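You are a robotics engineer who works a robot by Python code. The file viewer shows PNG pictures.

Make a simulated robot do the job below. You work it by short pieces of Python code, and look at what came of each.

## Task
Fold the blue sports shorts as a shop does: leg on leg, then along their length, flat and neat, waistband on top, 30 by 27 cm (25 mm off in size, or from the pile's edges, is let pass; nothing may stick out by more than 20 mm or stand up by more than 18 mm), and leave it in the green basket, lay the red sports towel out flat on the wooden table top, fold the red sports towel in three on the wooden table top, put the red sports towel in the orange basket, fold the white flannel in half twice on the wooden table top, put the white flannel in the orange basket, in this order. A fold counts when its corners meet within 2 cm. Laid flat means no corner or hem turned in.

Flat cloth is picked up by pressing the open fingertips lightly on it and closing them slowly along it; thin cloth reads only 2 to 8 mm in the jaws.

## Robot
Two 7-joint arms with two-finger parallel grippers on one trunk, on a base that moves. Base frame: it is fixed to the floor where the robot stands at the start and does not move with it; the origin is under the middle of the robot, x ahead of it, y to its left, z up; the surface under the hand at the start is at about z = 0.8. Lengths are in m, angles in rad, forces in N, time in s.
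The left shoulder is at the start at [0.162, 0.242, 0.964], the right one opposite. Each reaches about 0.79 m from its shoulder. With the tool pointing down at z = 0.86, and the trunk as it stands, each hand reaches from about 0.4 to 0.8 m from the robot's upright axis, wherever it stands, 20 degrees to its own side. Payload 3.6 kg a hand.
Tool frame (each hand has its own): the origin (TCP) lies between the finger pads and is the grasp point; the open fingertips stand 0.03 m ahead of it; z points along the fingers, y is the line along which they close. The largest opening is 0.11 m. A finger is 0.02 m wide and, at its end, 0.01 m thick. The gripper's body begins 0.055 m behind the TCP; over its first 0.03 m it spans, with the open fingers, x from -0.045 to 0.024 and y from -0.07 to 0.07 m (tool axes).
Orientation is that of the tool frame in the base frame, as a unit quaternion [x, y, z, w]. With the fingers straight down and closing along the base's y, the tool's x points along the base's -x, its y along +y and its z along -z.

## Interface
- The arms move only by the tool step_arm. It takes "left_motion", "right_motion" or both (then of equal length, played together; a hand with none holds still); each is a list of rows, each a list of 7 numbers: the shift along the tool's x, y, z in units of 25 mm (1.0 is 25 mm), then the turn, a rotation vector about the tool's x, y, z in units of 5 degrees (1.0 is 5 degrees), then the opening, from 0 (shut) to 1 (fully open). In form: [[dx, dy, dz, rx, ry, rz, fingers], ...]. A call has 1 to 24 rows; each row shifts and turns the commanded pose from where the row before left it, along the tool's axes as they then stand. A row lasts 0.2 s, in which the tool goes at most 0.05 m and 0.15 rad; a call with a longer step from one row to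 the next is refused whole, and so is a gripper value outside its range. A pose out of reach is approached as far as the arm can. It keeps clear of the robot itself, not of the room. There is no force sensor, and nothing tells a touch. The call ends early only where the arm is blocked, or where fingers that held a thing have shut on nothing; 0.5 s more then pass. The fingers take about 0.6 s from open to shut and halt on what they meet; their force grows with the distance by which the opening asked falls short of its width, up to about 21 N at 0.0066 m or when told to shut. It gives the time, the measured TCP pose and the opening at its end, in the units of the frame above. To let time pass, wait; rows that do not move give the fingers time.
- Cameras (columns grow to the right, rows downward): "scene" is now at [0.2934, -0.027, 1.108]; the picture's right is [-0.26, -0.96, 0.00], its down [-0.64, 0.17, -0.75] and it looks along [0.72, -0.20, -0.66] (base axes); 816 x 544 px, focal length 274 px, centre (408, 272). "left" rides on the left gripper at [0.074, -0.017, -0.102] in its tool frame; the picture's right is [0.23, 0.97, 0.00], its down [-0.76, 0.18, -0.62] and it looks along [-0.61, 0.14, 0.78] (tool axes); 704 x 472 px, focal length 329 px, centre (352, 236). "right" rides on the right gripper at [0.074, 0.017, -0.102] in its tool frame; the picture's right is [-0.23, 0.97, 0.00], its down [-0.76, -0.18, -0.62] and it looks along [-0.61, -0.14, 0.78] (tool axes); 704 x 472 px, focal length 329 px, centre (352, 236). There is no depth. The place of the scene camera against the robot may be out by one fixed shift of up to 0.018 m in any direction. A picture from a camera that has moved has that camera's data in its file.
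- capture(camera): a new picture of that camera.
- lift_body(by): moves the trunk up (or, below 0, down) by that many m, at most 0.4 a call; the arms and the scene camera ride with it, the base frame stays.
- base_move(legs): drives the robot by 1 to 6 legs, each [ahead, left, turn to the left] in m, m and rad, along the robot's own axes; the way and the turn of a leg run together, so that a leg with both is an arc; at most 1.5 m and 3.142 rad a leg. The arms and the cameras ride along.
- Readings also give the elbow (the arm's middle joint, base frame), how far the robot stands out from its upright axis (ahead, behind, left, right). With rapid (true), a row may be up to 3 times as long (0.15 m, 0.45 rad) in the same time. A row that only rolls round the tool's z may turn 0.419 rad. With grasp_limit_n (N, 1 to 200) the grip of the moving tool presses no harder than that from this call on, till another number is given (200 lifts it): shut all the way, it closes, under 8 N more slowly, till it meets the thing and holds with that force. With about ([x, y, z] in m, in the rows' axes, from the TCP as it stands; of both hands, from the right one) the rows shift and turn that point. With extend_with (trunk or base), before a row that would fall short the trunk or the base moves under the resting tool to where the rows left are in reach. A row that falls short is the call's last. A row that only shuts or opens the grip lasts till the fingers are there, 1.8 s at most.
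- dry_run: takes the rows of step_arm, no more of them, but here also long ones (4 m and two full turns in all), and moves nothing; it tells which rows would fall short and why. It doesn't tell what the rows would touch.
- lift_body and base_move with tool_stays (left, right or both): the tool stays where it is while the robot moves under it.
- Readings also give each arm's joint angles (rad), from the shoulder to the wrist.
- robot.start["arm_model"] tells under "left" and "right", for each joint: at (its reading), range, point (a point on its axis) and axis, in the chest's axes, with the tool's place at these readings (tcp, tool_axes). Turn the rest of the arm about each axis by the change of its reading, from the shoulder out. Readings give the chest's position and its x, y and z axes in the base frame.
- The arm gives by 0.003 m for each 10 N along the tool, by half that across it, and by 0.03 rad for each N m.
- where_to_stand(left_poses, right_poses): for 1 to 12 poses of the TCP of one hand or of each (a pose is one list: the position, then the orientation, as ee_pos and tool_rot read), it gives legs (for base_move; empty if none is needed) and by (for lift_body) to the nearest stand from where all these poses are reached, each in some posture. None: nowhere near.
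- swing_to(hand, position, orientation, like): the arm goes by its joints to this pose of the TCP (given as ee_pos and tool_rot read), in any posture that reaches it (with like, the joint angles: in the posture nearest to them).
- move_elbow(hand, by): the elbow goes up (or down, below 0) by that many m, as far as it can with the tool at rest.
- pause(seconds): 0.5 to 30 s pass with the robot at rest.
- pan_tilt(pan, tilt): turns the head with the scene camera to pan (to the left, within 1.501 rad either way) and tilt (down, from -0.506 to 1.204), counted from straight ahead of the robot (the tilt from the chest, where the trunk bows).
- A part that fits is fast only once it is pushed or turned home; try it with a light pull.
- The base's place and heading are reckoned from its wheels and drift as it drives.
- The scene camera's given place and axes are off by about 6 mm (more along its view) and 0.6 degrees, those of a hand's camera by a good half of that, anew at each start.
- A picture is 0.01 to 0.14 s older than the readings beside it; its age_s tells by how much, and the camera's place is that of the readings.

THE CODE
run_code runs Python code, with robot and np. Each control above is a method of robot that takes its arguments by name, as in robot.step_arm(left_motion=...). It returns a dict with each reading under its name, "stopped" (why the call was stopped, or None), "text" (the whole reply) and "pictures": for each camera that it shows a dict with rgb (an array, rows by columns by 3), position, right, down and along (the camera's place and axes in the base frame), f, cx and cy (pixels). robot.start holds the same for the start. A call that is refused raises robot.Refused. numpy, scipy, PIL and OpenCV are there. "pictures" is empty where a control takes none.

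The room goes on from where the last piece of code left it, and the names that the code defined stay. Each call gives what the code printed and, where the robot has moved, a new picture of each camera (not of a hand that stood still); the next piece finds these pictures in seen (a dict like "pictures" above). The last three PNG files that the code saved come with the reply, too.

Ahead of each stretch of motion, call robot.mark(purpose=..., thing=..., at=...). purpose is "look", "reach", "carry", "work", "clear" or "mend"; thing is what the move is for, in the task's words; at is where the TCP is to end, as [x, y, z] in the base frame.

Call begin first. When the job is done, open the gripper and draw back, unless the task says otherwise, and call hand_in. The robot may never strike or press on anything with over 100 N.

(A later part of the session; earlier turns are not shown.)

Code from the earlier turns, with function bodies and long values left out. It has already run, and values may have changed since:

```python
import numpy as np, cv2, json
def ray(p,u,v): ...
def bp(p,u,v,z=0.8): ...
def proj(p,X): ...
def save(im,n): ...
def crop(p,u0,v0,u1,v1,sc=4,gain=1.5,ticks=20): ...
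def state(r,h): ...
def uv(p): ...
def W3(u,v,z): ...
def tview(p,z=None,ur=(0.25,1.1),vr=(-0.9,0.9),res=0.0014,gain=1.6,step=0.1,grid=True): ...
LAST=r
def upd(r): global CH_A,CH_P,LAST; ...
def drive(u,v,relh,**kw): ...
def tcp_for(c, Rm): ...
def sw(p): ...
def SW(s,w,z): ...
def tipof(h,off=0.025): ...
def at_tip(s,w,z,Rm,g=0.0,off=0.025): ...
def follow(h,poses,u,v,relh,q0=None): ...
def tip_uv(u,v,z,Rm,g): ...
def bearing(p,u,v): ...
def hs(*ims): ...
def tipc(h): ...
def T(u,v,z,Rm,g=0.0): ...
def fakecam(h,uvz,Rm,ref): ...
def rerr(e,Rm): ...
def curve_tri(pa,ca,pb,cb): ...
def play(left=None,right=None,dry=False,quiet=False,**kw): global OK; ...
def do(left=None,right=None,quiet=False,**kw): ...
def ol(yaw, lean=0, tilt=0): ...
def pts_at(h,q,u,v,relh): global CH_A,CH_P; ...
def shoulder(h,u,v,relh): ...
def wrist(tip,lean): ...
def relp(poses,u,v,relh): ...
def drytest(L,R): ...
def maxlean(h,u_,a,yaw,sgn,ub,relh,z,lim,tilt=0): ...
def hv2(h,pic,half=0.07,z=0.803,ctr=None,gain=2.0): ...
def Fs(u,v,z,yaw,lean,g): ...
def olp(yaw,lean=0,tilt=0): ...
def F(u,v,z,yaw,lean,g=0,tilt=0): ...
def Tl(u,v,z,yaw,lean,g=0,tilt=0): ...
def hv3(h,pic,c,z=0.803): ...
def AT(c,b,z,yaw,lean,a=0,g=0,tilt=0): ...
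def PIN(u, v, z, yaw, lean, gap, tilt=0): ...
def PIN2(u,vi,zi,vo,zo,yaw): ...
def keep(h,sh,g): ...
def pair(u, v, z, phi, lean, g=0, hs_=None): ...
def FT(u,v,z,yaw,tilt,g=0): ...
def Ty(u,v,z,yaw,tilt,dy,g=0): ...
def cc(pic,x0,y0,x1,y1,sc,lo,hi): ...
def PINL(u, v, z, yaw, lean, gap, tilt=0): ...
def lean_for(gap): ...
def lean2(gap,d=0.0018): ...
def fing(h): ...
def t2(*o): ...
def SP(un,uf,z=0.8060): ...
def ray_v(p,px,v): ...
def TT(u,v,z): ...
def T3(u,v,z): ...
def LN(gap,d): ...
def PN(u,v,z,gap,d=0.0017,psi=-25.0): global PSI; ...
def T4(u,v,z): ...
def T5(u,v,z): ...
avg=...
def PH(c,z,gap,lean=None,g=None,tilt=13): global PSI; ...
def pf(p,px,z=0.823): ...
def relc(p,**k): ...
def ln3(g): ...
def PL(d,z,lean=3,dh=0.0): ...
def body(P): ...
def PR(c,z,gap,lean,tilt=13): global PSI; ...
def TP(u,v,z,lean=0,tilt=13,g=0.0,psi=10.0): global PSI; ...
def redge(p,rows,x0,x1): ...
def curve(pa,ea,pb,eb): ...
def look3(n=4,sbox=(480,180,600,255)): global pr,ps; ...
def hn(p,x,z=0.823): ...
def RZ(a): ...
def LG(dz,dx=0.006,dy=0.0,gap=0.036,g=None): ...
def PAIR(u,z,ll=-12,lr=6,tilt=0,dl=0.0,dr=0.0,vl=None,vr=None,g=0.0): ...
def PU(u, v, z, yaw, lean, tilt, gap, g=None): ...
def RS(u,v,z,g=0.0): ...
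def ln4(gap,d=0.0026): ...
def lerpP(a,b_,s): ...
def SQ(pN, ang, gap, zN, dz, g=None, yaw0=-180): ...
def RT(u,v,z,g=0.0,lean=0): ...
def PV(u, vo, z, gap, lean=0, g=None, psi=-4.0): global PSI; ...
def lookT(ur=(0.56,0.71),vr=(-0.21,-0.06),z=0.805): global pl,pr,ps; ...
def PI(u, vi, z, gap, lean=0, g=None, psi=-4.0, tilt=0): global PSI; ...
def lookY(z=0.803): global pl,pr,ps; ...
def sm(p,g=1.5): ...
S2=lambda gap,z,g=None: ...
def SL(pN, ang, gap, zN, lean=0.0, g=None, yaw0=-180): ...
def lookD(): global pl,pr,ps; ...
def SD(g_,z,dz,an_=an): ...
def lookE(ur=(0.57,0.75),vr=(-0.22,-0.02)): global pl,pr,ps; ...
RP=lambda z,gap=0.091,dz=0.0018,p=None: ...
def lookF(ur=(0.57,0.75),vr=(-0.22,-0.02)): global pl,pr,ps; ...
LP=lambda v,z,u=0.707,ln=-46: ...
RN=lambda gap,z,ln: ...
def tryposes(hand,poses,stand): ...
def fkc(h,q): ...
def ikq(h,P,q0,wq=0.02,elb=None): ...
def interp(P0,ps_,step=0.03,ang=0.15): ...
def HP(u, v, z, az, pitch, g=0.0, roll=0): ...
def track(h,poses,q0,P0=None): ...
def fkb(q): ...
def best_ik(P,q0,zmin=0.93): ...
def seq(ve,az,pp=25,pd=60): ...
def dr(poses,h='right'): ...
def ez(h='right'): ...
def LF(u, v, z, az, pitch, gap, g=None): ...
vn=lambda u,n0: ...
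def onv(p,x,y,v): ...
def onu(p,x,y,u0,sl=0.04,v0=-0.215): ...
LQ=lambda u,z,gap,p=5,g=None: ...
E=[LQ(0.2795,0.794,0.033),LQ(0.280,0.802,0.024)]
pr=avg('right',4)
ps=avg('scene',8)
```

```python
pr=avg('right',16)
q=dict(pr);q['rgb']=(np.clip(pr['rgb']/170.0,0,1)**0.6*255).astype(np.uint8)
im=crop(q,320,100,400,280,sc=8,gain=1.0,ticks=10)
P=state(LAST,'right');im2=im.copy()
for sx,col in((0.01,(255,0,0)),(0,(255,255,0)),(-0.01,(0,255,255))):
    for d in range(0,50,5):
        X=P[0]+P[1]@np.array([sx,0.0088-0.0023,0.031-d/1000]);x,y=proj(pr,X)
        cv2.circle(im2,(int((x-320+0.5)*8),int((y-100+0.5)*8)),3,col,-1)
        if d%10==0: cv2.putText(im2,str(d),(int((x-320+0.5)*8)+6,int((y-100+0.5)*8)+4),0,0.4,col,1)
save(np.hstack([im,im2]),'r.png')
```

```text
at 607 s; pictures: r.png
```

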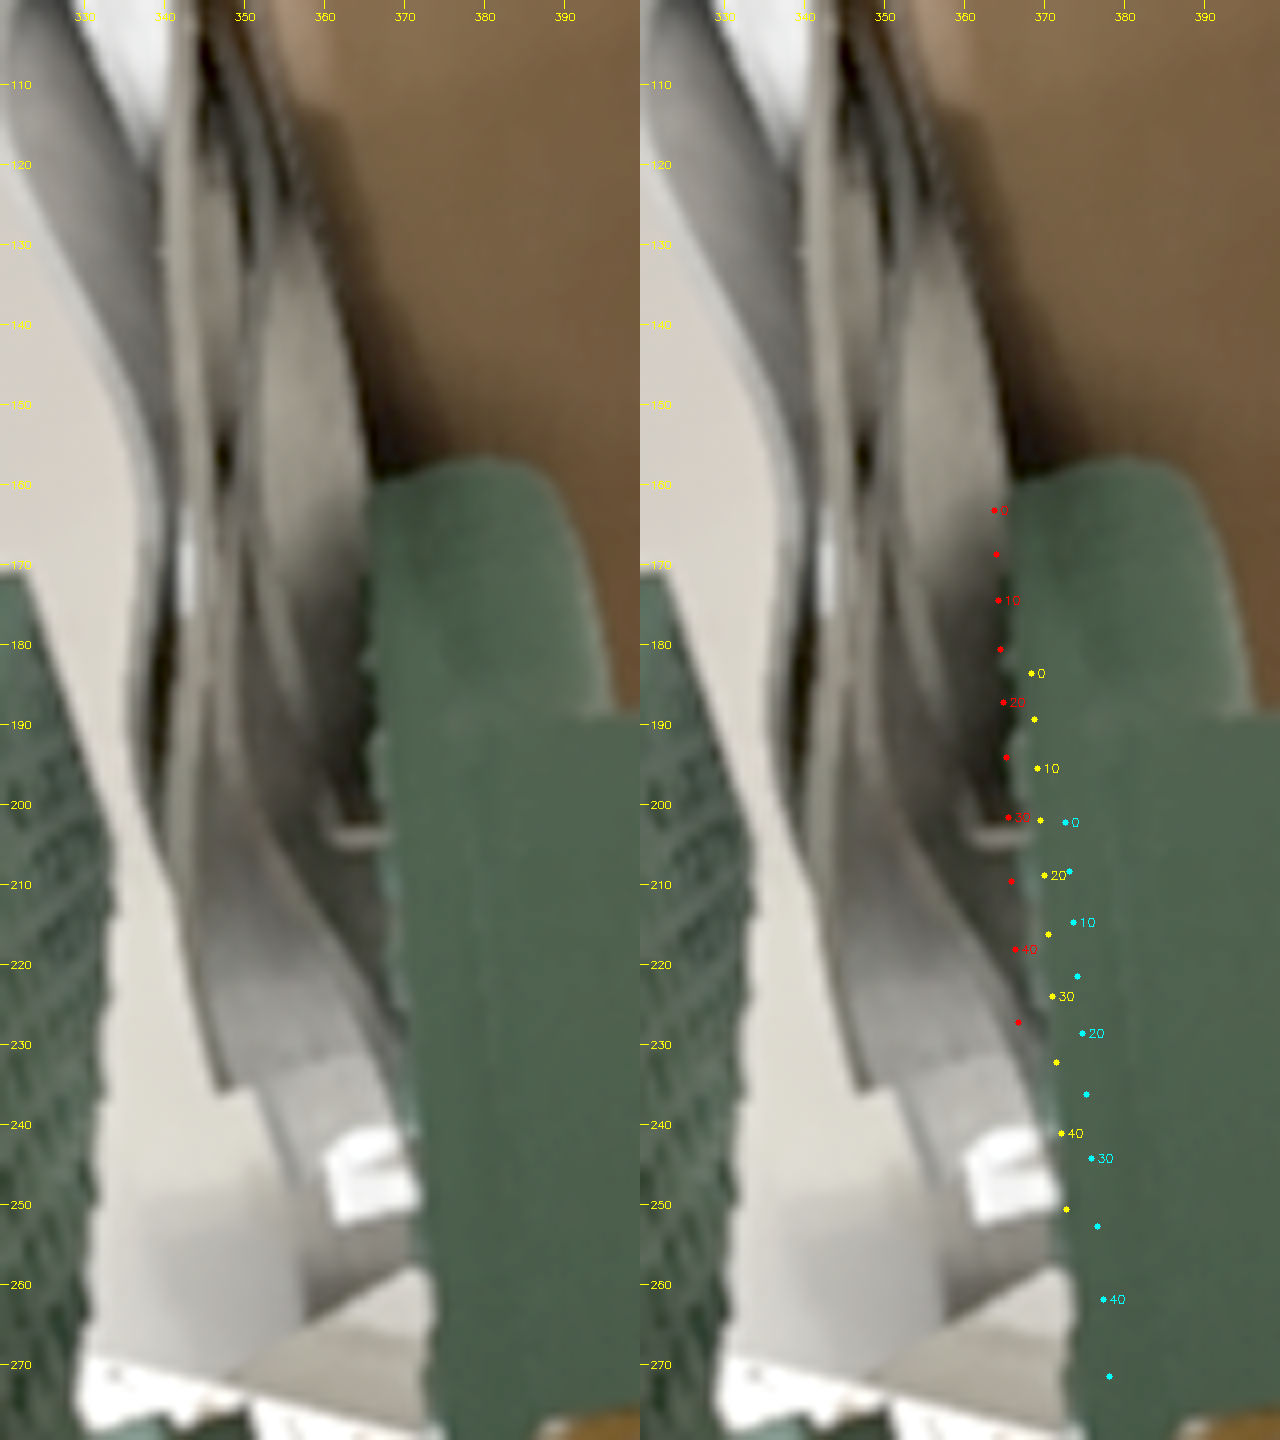

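```python
play(right=[LQ(0.2932,0.803,0.014),LQ(0.2925,0.803,0.010),LQ(0.292,0.803,0.006),LQ(0.292,0.803,0.005,g=0.0),LQ(0.292,0.803,0.005,g=0.0)])
pr=avg('right',8); ps=avg('scene',8)
q=dict(pr);q['rgb']=(np.clip(pr['rgb']/170.0,0,1)**0.7*255).astype(np.uint8)
save(crop(q,280,40,420,280,sc=5,gain=1.0,ticks=10),'r.png')
save(crop(ps,390,210,510,300,sc=9,gain=1.4,ticks=10),'s.png')
```

```text
left uv [0.5663 0.4641 0.9427] err mm [-0.3 -0.6  0.3] rot err [0. 0. 0.] gap 0.0458 q [1.3, 1.18, -1.23, 2.04, -1.94, 1.56, 0.25] elbow [0.43 0.78 1.12]
right uv [ 0.2649 -0.2293  0.8077] err mm [ 0.8 -0.4 -0.4] rot err [ 0.   0.3 -0.1] gap 0.0042 q [0.96, 1.4, -2.2, 1.33, 0.51, 1.67, -1.88] elbow [ 0.05 -0.22  1.1 ]
t 608.9 base uv [0.0825 0.3325] rel heading -15.9 chest z 1.1719 stopped None
at 609 s; pictures: scene, right, r.png, s.png
```

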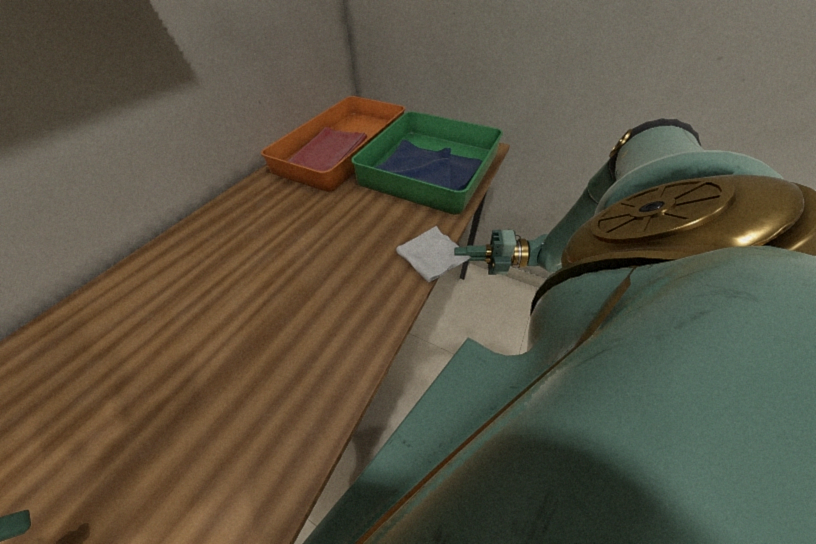

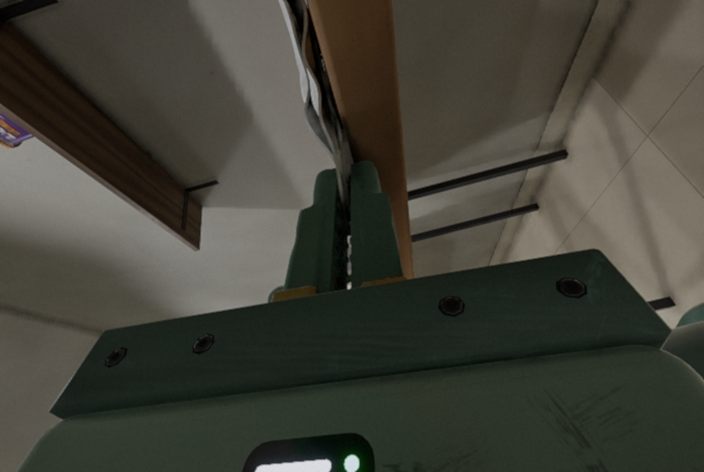

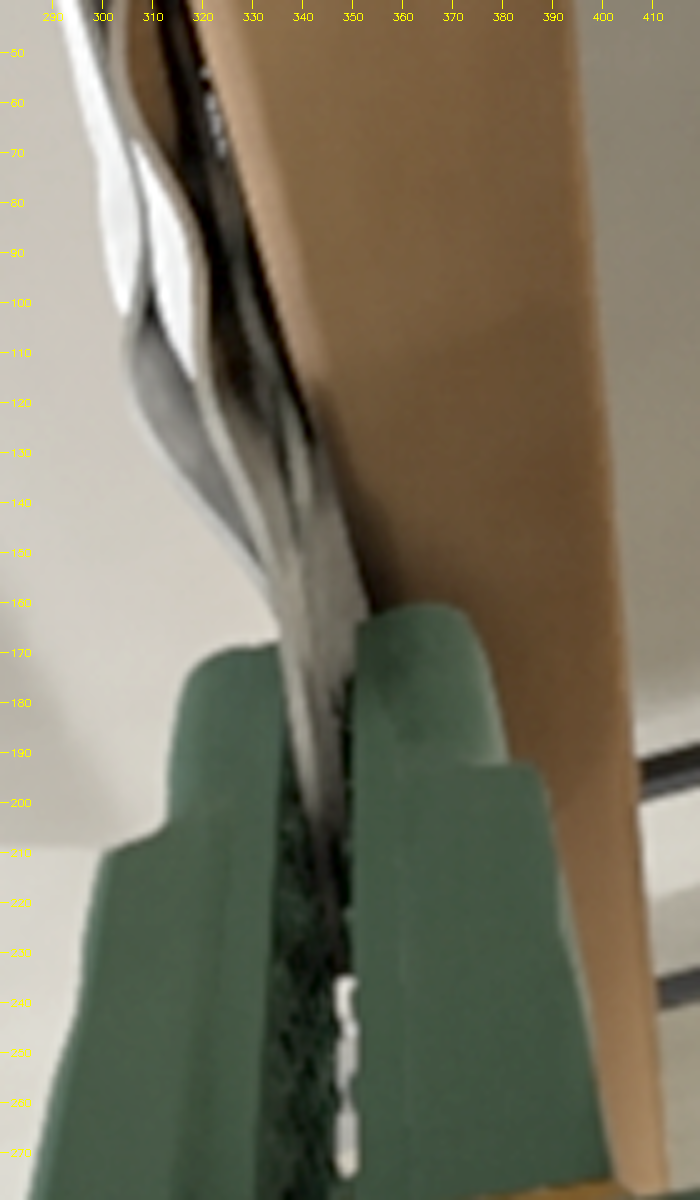

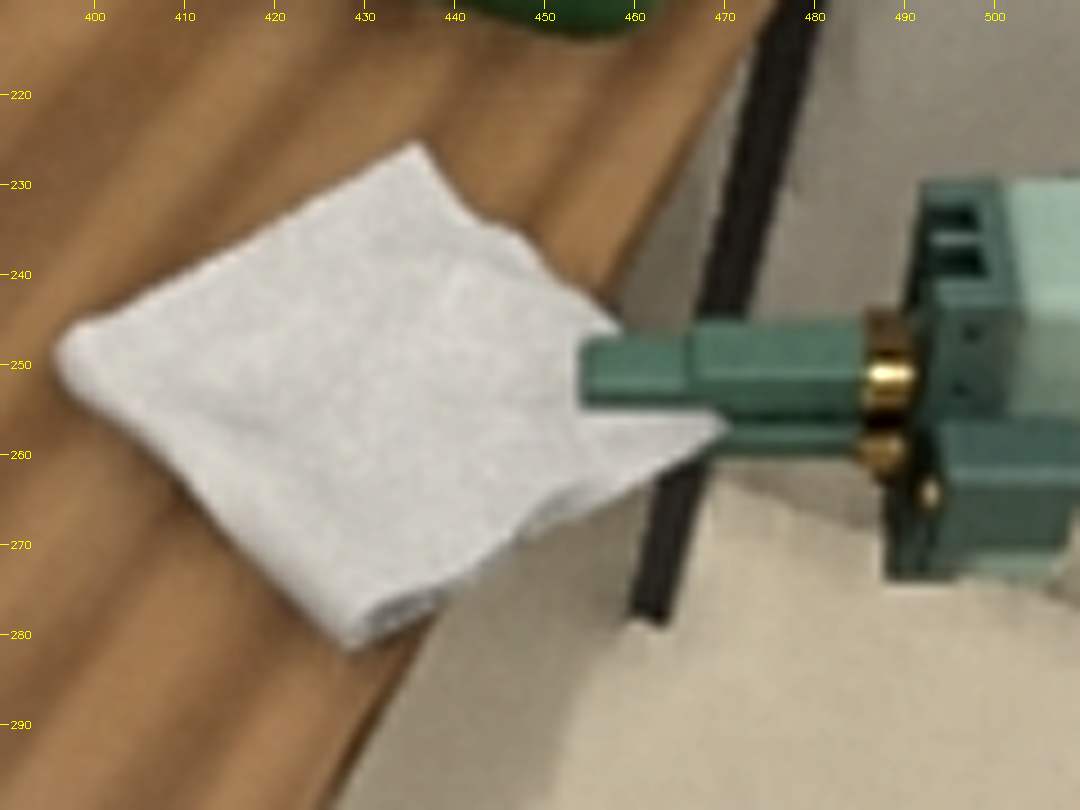

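```python
def lay(K=(0.815,-0.495),az=45,zt=0.834,p1=68,L=0.152):
    d=np.array([np.cos(np.radians(az)),np.sin(np.radians(az))]);K=np.array(K);out=[]
    for s,h,p in [(0.075,0.215,58),(0.085,0.150,58),(0.070,0.110,58),(0.040,0.065,60),(0.015,0.028,64),(0.0,0.0,p1)]:
        out.append(HP(*(K+d*s),zt+h,az,p,0))
    return out
lift=[HP(0.303,-0.215,0.848,20,28,0),HP(0.335,-0.203,0.91,23,52,0),HP(0.385,-0.185,0.975,32,68,0),HP(0.46,-0.16,1.05,40,68,0)]
print(dr(lift))
res,q=track('right',lift,LAST['right_joint angles']);[print(r) for r in res]
for stand in [(0.204,-0.16,0),(0.21,-0.25,0),(0.207,-0.33,0),(0.22,-0.2,-8)]:
    S=relp(lay(),*stand);print(stand,uv(S[0][0]).round(3),dr(lift+S))
    res,_=track('right',S,q,lift[-1]);[print('   ',r) for r in (res[0],res[1],res[-1])]
```

```text
every row is in reach
([1.01, 1.79, -1.83, 1.78, 0.31, 0.77, -1.2], np.float64(0.0), np.float64(0.0), [-0.03, -0.21, 1.19])
([0.18, 2.09, -0.83, 2.03, -0.09, 0.41, -0.32], np.float64(0.0), np.float64(0.0), [0.03, -0.2, 1.3])
([-0.18, 2.52, -0.43, 1.97, -0.13, 0.62, -0.11], np.float64(0.0), np.float64(0.0), [0.14, -0.13, 1.39])
([-0.21, 2.52, -0.11, 1.74, -0.46, 0.95, 0.08], np.float64(0.0), np.float64(0.0), [0.16, -0.13, 1.39])
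(0.204, -0.16, 0) [ 0.63  -0.128  1.074] every row is in reach
    ([-0.77, 2.52, 0.57, 1.24, -0.73, 0.94, 0.57], np.float64(0.0), np.float64(0.0), [0.26, -0.14, 1.31])
    ([-0.92, 2.52, 0.61, 1.24, -0.73, 0.81, 0.59], np.float64(0.0), np.float64(0.0), [0.28, -0.15, 1.27])
    ([-1.1, 2.48, 0.45, 1.29, -0.67, 0.61, 0.53], np.float64(0.0), np.float64(0.0), [0.28, -0.16, 1.22])
(0.21, -0.25, 0) [ 0.649 -0.04   1.074] every row is in reach
    ([-0.9, 2.52, 0.93, 1.37, -1.18, 0.95, 1.01], np.float64(0.0), np.float64(0.0), [0.28, -0.14, 1.28])
    ([-1.07, 2.52, 1.0, 1.35, -1.29, 0.86, 1.08], np.float64(0.0), np.float64(0.0), [0.3, -0.15, 1.24])
    ([-1.1, 2.52, 0.6, 1.5, -1.14, 0.52, 1.12], np.float64(8.9), np.float64(1.2), [0.29, -0.15, 1.23])
(0.207, -0.33, 0) [0.674 0.036 1.074] right hand would fall short: row 5, 6, 7, 8, 9, 10 (row 5: joint 1, 2 at its end (1 is at the shoulder); short by 0.011 m and 0.0 rad; another posture of the arm reaches the last pose; with extend_with the robot looks for a place from which the rows are in reach)
    ([-1.1, 2.52, 1.29, 1.47, -1.61, 1.03, 1.33], np.float64(16.6), np.float64(3.6), [0.3, -0.14, 1.24])
    ([-1.1, 2.52, 1.1, 1.54, -1.55, 0.76, 1.44], np.float64(31.5), np.float64(5.4), [0.3, -0.15, 1.24])
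    ([-1.1, 2.52, 0.72, 1.66, -1.53, 0.51, 1.56], np.float64(40.6), np.float64(4.9), [0.3, -0.15, 1.23])
(0.22, -0.2, -8) [ 0.678 -0.006  1.074] right hand would fall short: row 5, 6, 7, 8, 9, 10 (row 5: joint 1, 2 at its end (1 is at the shoulder); short by 0.005 m and 0.0 rad; another posture of the arm reaches the last pose; with extend_with the robot looks for a place from which the rows are in reach)
    ([-1.1, 2.52, 1.25, 1.31, -1.41, 1.09, 0.93], np.float64(12.2), np.float64(2.7), [0.3, -0.14, 1.24])
    ([-1.1, 2.52, 1.06, 1.39, -1.28, 0.8, 1.0], np.float64(25.4), np.float64(4.7), [0.3, -0.15, 1.24])
    ([-1.1, 2.52, 0.66, 1.5, -1.14, 0.52, 1.0], np.float64(36.7), np.float64(4.9), [0.3, -0.15, 1.23])
at 609 s; pictures: scene
```

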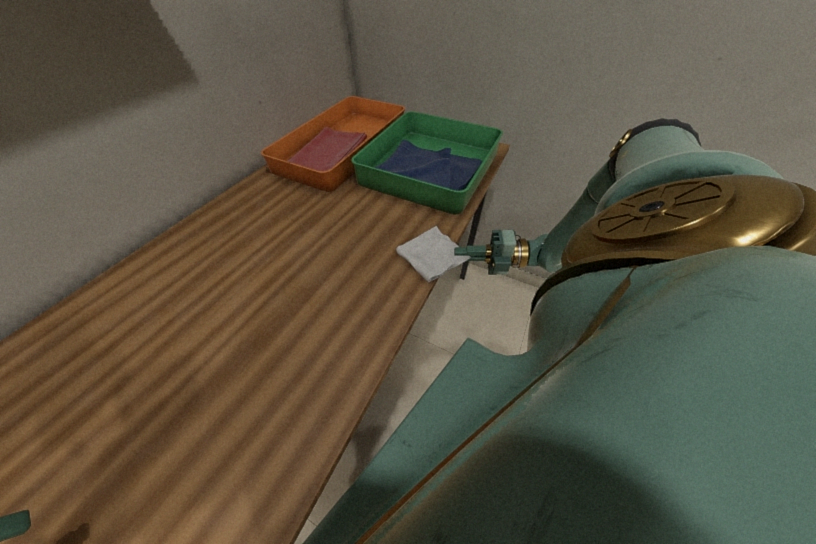

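```python
ST2=(0.204,-0.16,0)
entry=HP(0.862,-0.448,1.062,45,58,0)
Pc=relp([entry],*ST2)[0]
robot.mark(purpose='carry',thing='white flannel',at=HP(0.815,-0.495,0.834,45,68)[0].tolist())
lift=[HP(0.300,-0.216,0.845,20,22,0),HP(0.330,-0.205,0.905,21,42,0),HP(0.385,-0.187,0.965,23,54,0),HP(0.49,-0.158,1.02,26,58,0),Pc]
do(right=lift,v=0.025,w=0.09)
pr=avg('right',4); ps=avg('scene',8)
save(crop(pr,100,0,600,300,sc=3,gain=1.5),'r.png')
save(crop(ps,170,100,400,300,sc=5,gain=1.4,ticks=10),'s.png')
```

```text
left uv [0.5663 0.4641 0.9426] err mm [-0.3 -0.6  0.2] rot err [0. 0. 0.] gap 0.0458 q [1.3, 1.18, -1.23, 2.04, -1.94, 1.56, 0.25] elbow [0.43 0.78 1.12]
right uv [ 0.6238 -0.1322  1.0866] err mm [ 1.2  0.3 -0.8] rot err [ 0.2  0.1 -0.1] gap 0.0042 q [-0.74, 2.49, 0.59, 1.26, -0.77, 0.98, 0.58] elbow [ 0.25 -0.15  1.31]
t 615.0 base uv [0.0825 0.3325] rel heading -15.9 chest z 1.1725 stopped None
at 616 s; pictures: scene, right, r.png, s.png
```

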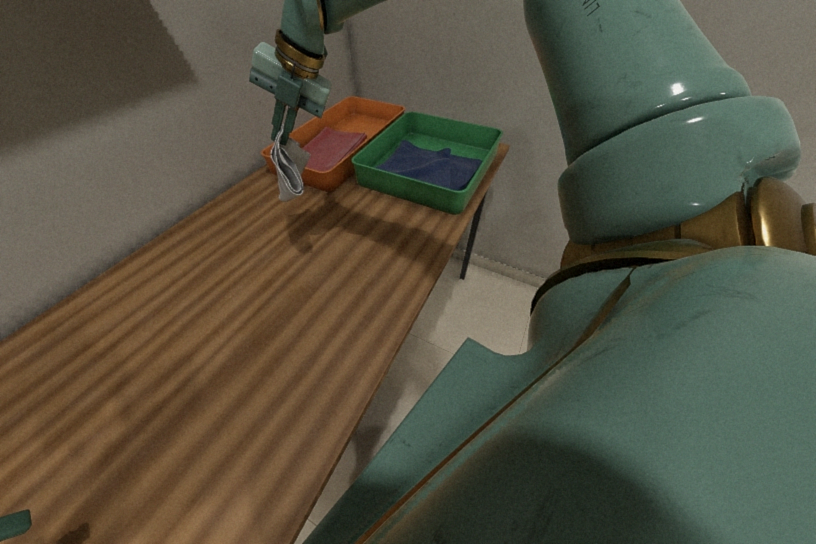

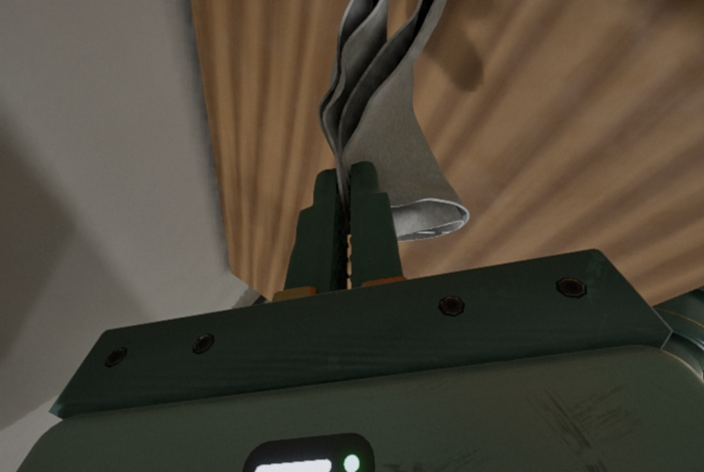

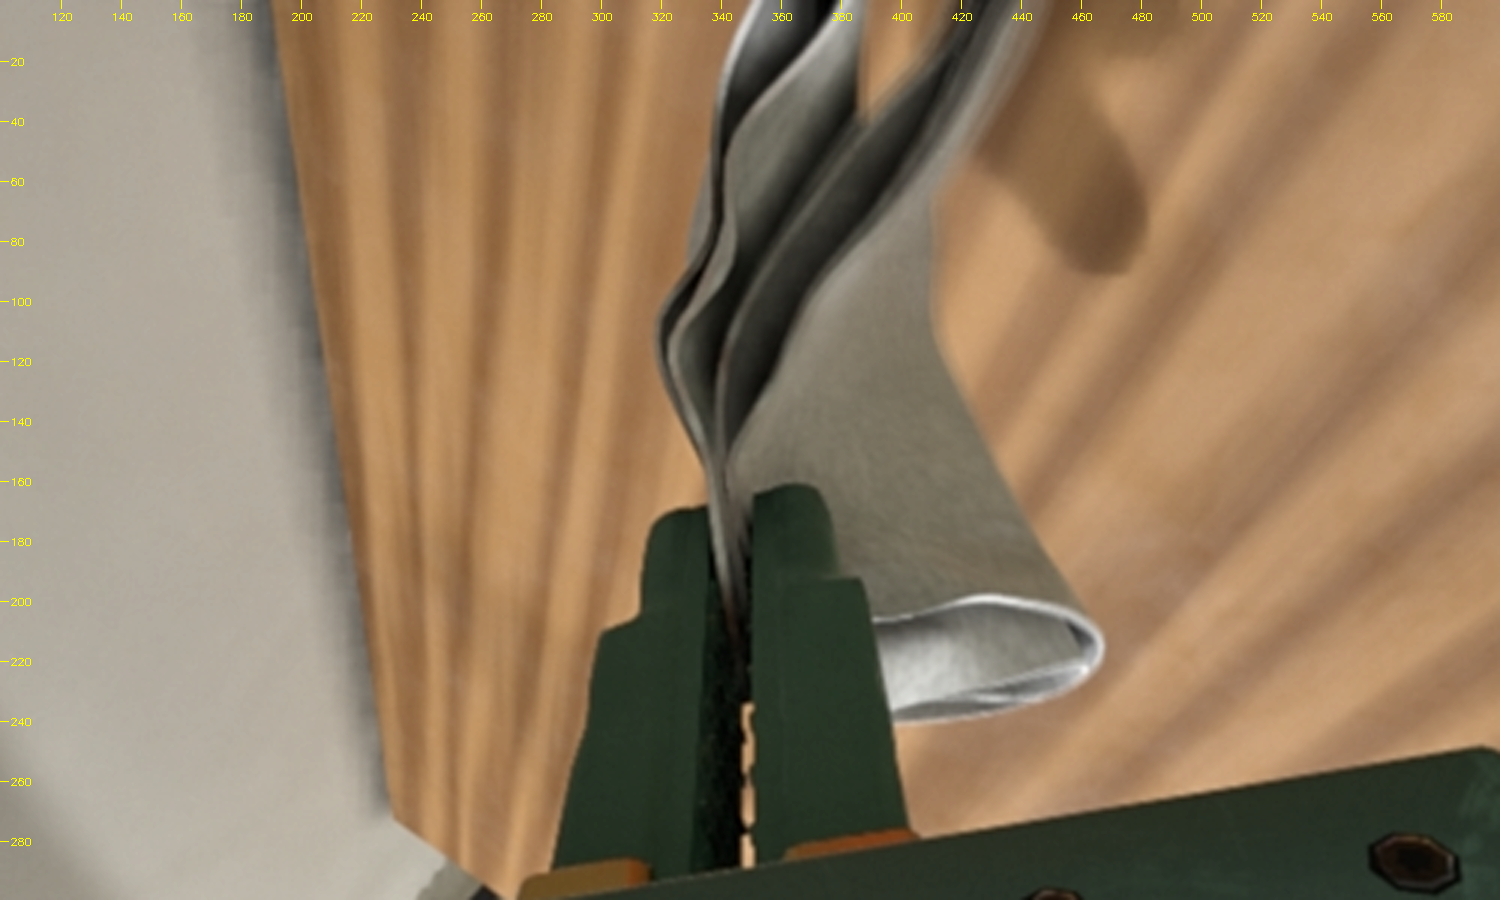

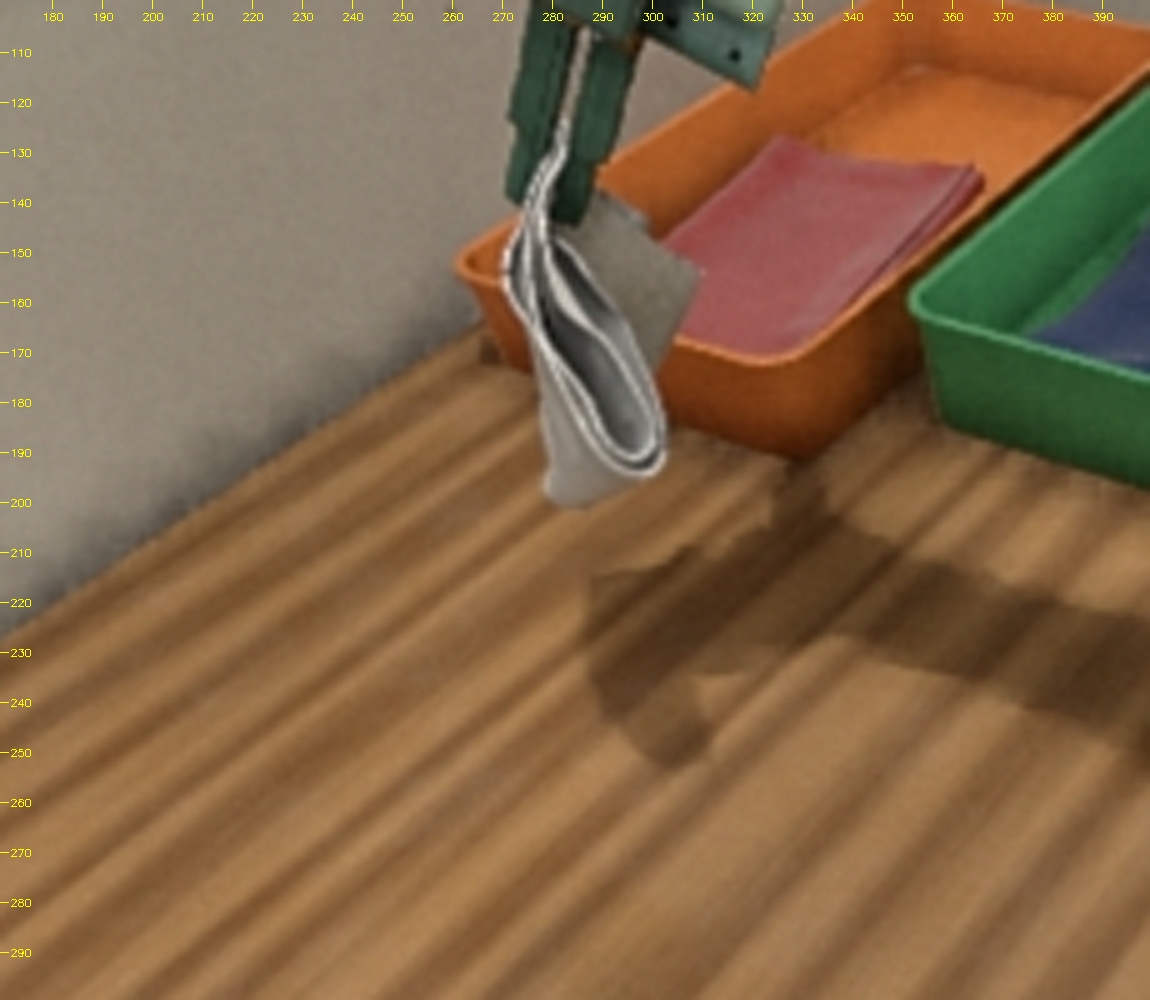

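```python
drive(*ST2)
upd(robot.pan_tilt(pan=-0.45,tilt=0.72))
pr=avg('right',4); ps=avg('scene',8)
save(crop(ps,280,130,560,340,sc=5,gain=1.4,ticks=10),'s.png')
save(tview(ps,0.82,(0.68,1.02),(-0.82,-0.25),res=0.0005,step=0.02,gain=1.5),'t.png')
```

```text
left uv [0.6398 0.1008 0.9426] err mm [0. 0. 0.] rot err [0. 0. 0.] gap 0.0458 q [1.3, 1.18, -1.23, 2.04, -1.94, 1.56, 0.25] elbow [0.42 0.37 1.12]
right uv [ 0.8521 -0.4595  1.0866] err mm [0. 0. 0.] rot err [0. 0. 0.] gap 0.0042 q [-0.74, 2.49, 0.58, 1.26, -0.77, 0.98, 0.58] elbow [ 0.5  -0.57  1.31]
t 619.3 base uv [ 0.2087 -0.1508] rel heading -0.43 chest z 1.1724 stopped None
at 621 s; pictures: scene, right, left, s.png, t.png
```

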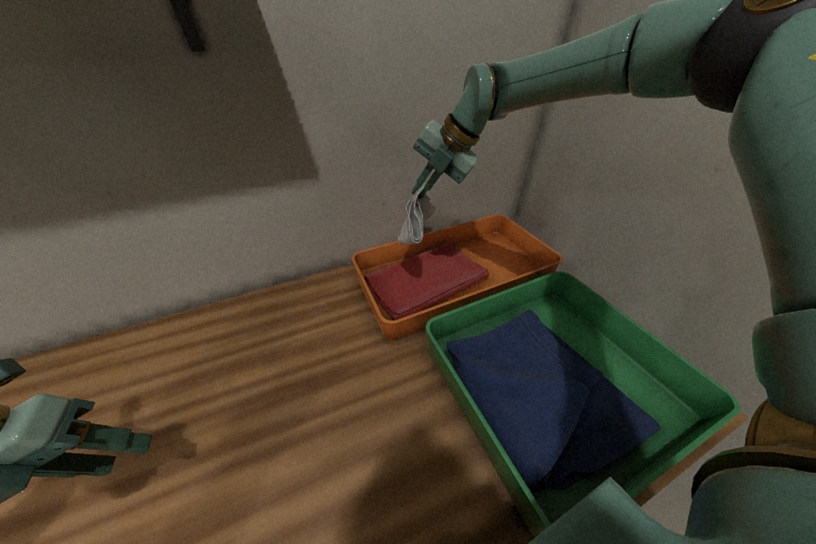

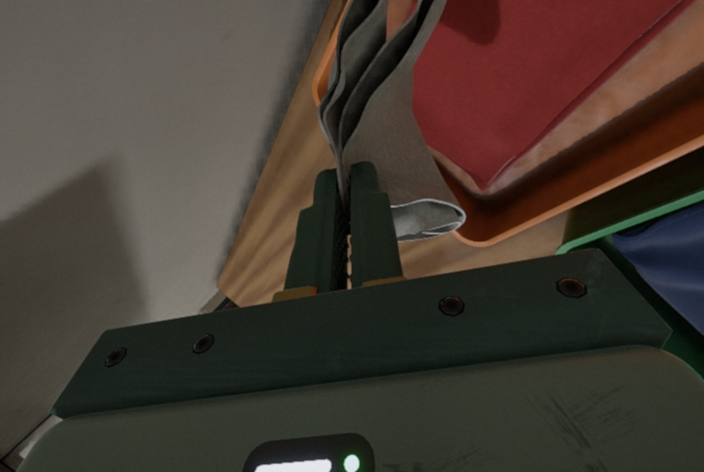

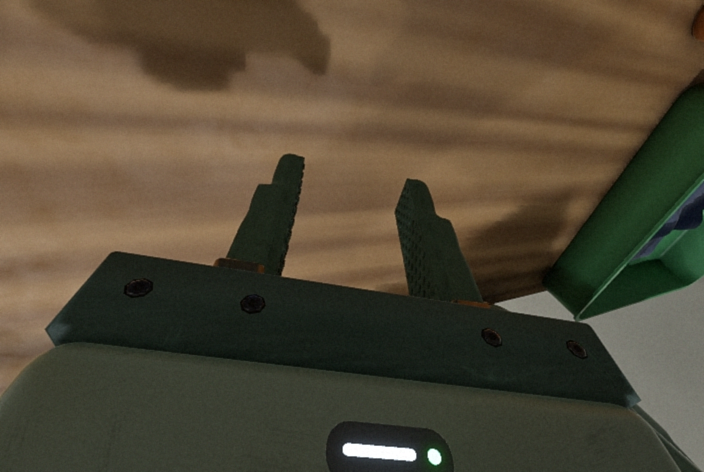

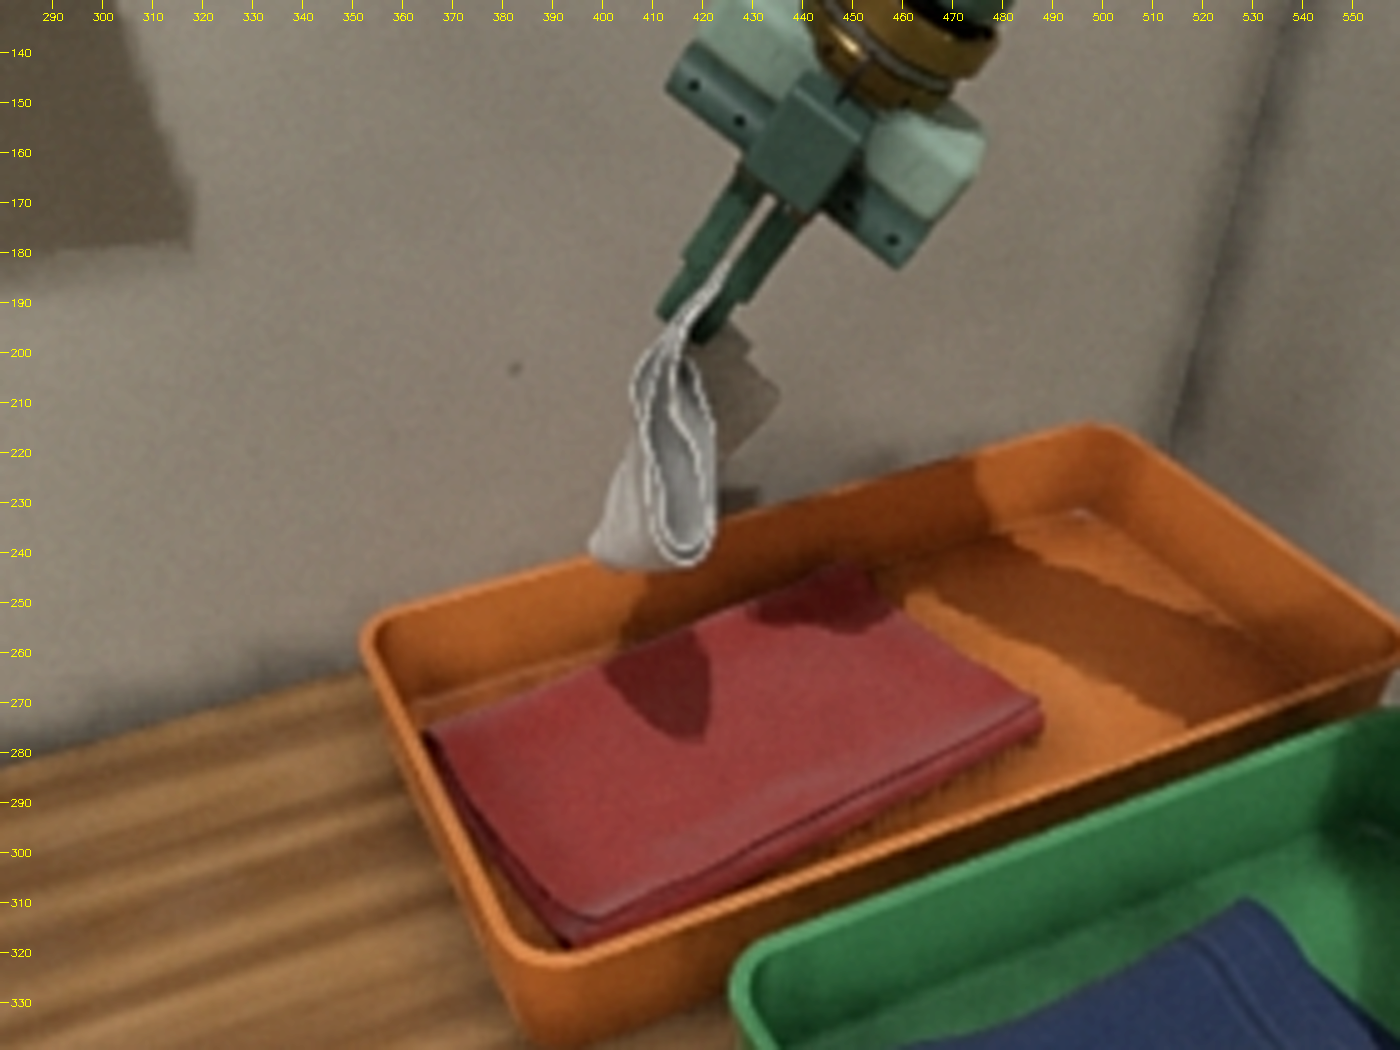

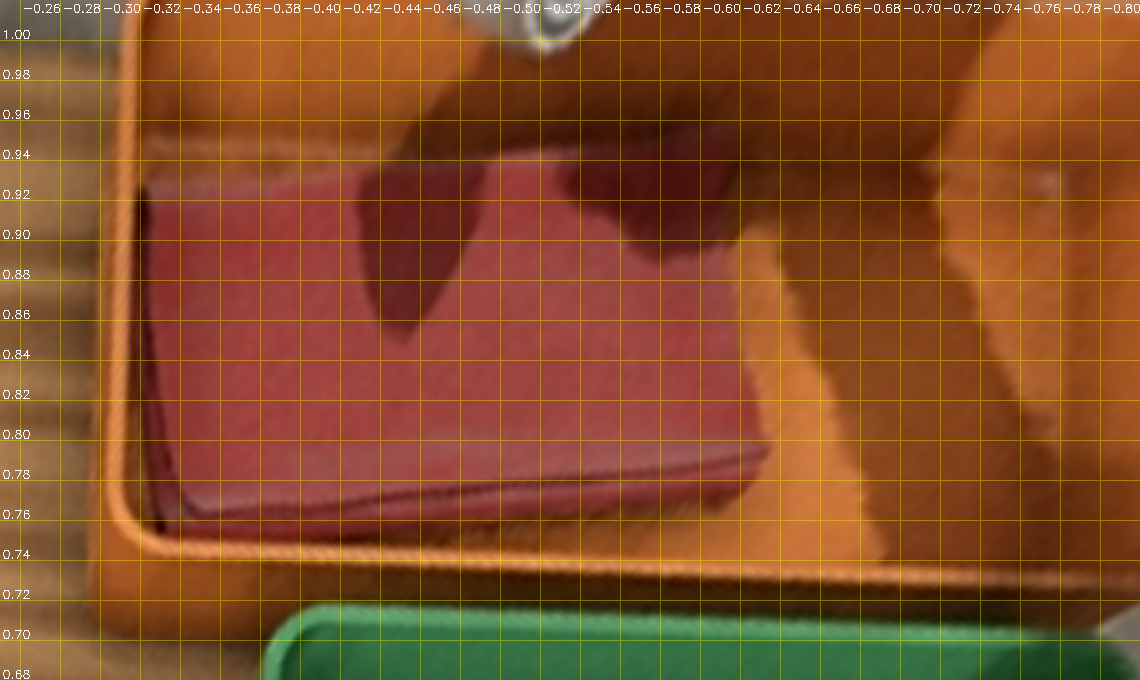

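```python
CH_P=np.array(LAST['chest position']);CH_R=np.array(LAST['chest axes']).T
P=state(LAST,'right');tip=uv(P[0]+0.03*P[1][:,2]);print('tip',tip.round(4),'proj',proj(ps,W3(*tip)).round(1))
print('N',t2((ps,416.5,242),(pr,465,215)))
print('towel NL',t2((ps,398,313),(pr,484,186)),uv(bp(pr,484,186,0.821)).round(3),uv(bp(ps,398,313,0.821)).round(3))
print('towel near edge',uv(bp(pr,680,5,0.821)).round(3))
print('rim',[uv(bp(pr,x,y,0.872)).round(3).tolist() for x,y in[(483,245),(600,192),(700,145),(316,90)]],[uv(bp(ps,x,y,0.872)).round(3).tolist() for x,y in[(391,322),(450,302),(530,273),(353,258),(498,214)]])
o,d=ray(ps,398,239);o=uv(o);d=uv(d);d/=np.linalg.norm(d)
for t in np.arange(0.58,0.70,0.015): X=o+d*t;print(X.round(3),np.linalg.norm(X-tip).round(3))
```

```text
tip [ 0.8633 -0.4486  1.0609] proj [417.7 192.5]
N (array([ 0.7999, -0.4137,  0.9829]), [array([0.3, 0.1]), array([-1.1,  0.1])])
towel NL (array([ 0.7641, -0.3423,  0.8292]), [array([-1.6, -0.7]), array([ 3.9, -0.4])]) [ 0.764 -0.333  0.821] [ 0.767 -0.347  0.821]
towel near edge [ 0.785 -0.532  0.821]
rim [[0.723, -0.311, 0.872], [0.715, -0.435, 0.872], [0.712, -0.499, 0.872], [0.976, -0.316, 0.872]] [[0.712, -0.308, 0.872], [0.704, -0.447, 0.872], [0.695, -0.672, 0.872], [0.952, -0.304, 0.872], [0.954, -0.791, 0.872]]
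[ 0.816 -0.377  0.993] 0.109
[ 0.827 -0.382  0.984] 0.108
[ 0.839 -0.387  0.976] 0.108
[ 0.85  -0.392  0.967] 0.11
[ 0.861 -0.397  0.959] 0.115
[ 0.873 -0.402  0.95 ] 0.121
[ 0.884 -0.407  0.942] 0.128
[ 0.895 -0.411  0.933] 0.137
at 621 s; pictures: none, as the robot has not moved
```

```python
K0=np.array([0.822,-0.506]);AZ=50;dK=np.array([np.cos(np.radians(AZ)),np.sin(np.radians(AZ))])
LY=lambda s,z,p,g=0: HP(*(K0+dK*s),z,AZ,p,g)
L1=[LY(0.108,1.005,57),LY(0.112,0.965,56),LY(0.085,0.930,55),LY(0.045,0.888,55)]
L2=[LY(0.018,0.858,55),LY(0.0,0.835,55)]
LR=lambda s,z,gap,p=55: LF(*(K0+dK*s),z,AZ,p,gap)
L3=[LR(-0.015,0.833,0.035),LR(-0.040,0.834,0.085),HP(0.80,-0.53,0.93,AZ,58,0.8)]
print(dr(L1+L2+L3))
res,_=track('right',L1+L2+L3,LAST['right_joint angles']);[print(r) for r in res]
for P_ in L2+L3:
    b=np.array([uv(P_[0]+P_[1]@np.array([x,0.07,z])) for x in(-0.024,0.024) for z in(-0.055,-0.085)]);print(b.round(3).tolist())
```

```text
every row is in reach
([-1.02, 2.52, 0.82, 1.09, -0.87, 1.0, 0.48], np.float64(0.0), np.float64(0.0), [0.54, -0.56, 1.25])
([-1.1, 2.52, 0.83, 1.08, -0.83, 0.91, 0.46], np.float64(0.0), np.float64(0.0), [0.54, -0.56, 1.23])
([-1.1, 2.47, 0.72, 1.16, -0.67, 0.78, 0.36], np.float64(0.0), np.float64(0.0), [0.53, -0.58, 1.23])
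([-1.1, 2.43, 0.57, 1.22, -0.44, 0.68, 0.17], np.float64(0.0), np.float64(0.0), [0.52, -0.59, 1.22])
([-1.1, 2.45, 0.41, 1.23, -0.13, 0.64, -0.08], np.float64(0.0), np.float64(0.0), [0.53, -0.59, 1.22])
([-1.1, 2.52, 0.22, 1.23, 0.25, 0.65, -0.39], np.float64(1.2), np.float64(0.2), [0.54, -0.57, 1.22])
([-1.08, 2.52, 0.21, 1.24, 0.24, 0.66, -0.38], np.float64(0.0), np.float64(0.0), [0.53, -0.57, 1.22])
([-1.03, 2.51, 0.18, 1.27, 0.23, 0.67, -0.37], np.float64(0.0), np.float64(0.0), [0.53, -0.58, 1.24])
([-0.77, 2.52, 0.03, 1.39, 0.08, 0.75, -0.24], np.float64(0.0), np.float64(0.0), [0.5, -0.58, 1.3])
[[0.747, -0.558, 0.887], [0.736, -0.571, 0.912], [0.784, -0.589, 0.887], [0.773, -0.602, 0.912]]
[[0.735, -0.572, 0.864], [0.724, -0.585, 0.889], [0.772, -0.603, 0.864], [0.761, -0.616, 0.889]]
[[0.735, -0.572, 0.873], [0.724, -0.586, 0.897], [0.772, -0.603, 0.873], [0.761, -0.616, 0.897]]
[[0.732, -0.576, 0.888], [0.721, -0.589, 0.912], [0.769, -0.607, 0.888], [0.758, -0.62, 0.912]]
[[0.715, -0.595, 0.965], [0.704, -0.607, 0.99], [0.751, -0.625, 0.965], [0.741, -0.638, 0.99]]
at 621 s; pictures: scene
```

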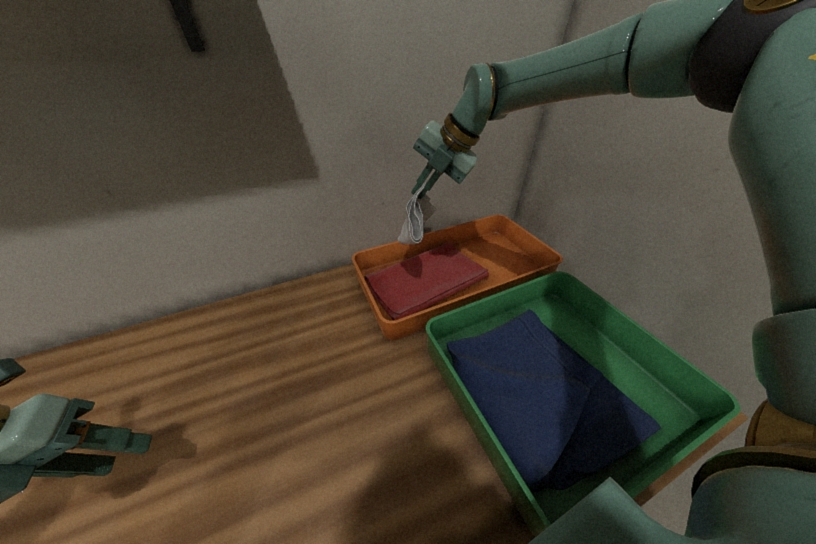

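```python
do(right=L1,v=0.02,w=0.08,ease=0.3)
pr=avg('right',4); ps=avg('scene',8)
save(crop(pr,100,0,600,300,sc=3,gain=1.5),'r.png')
save(crop(ps,360,215,500,325,sc=9,gain=1.4,ticks=10),'s.png')
```

```text
left uv [0.6397 0.1007 0.9427] err mm [-0.1 -0.1  0.1] rot err [0. 0. 0.] gap 0.0458 q [1.3, 1.18, -1.23, 2.04, -1.94, 1.56, 0.25] elbow [0.42 0.37 1.12]
right uv [ 0.84   -0.4847  0.9128] err mm [ 0.1 -0.   0.2] rot err [ 0.1 -0.  -0. ] gap 0.0042 q [-1.18, 2.36, 0.75, 1.22, -0.7, 0.72, 0.31] elbow [ 0.52 -0.6   1.2 ]
t 623.5 base uv [ 0.2086 -0.1505] rel heading -0.43 chest z 1.1734 stopped None
at 624 s; pictures: scene, right, r.png, s.png
```

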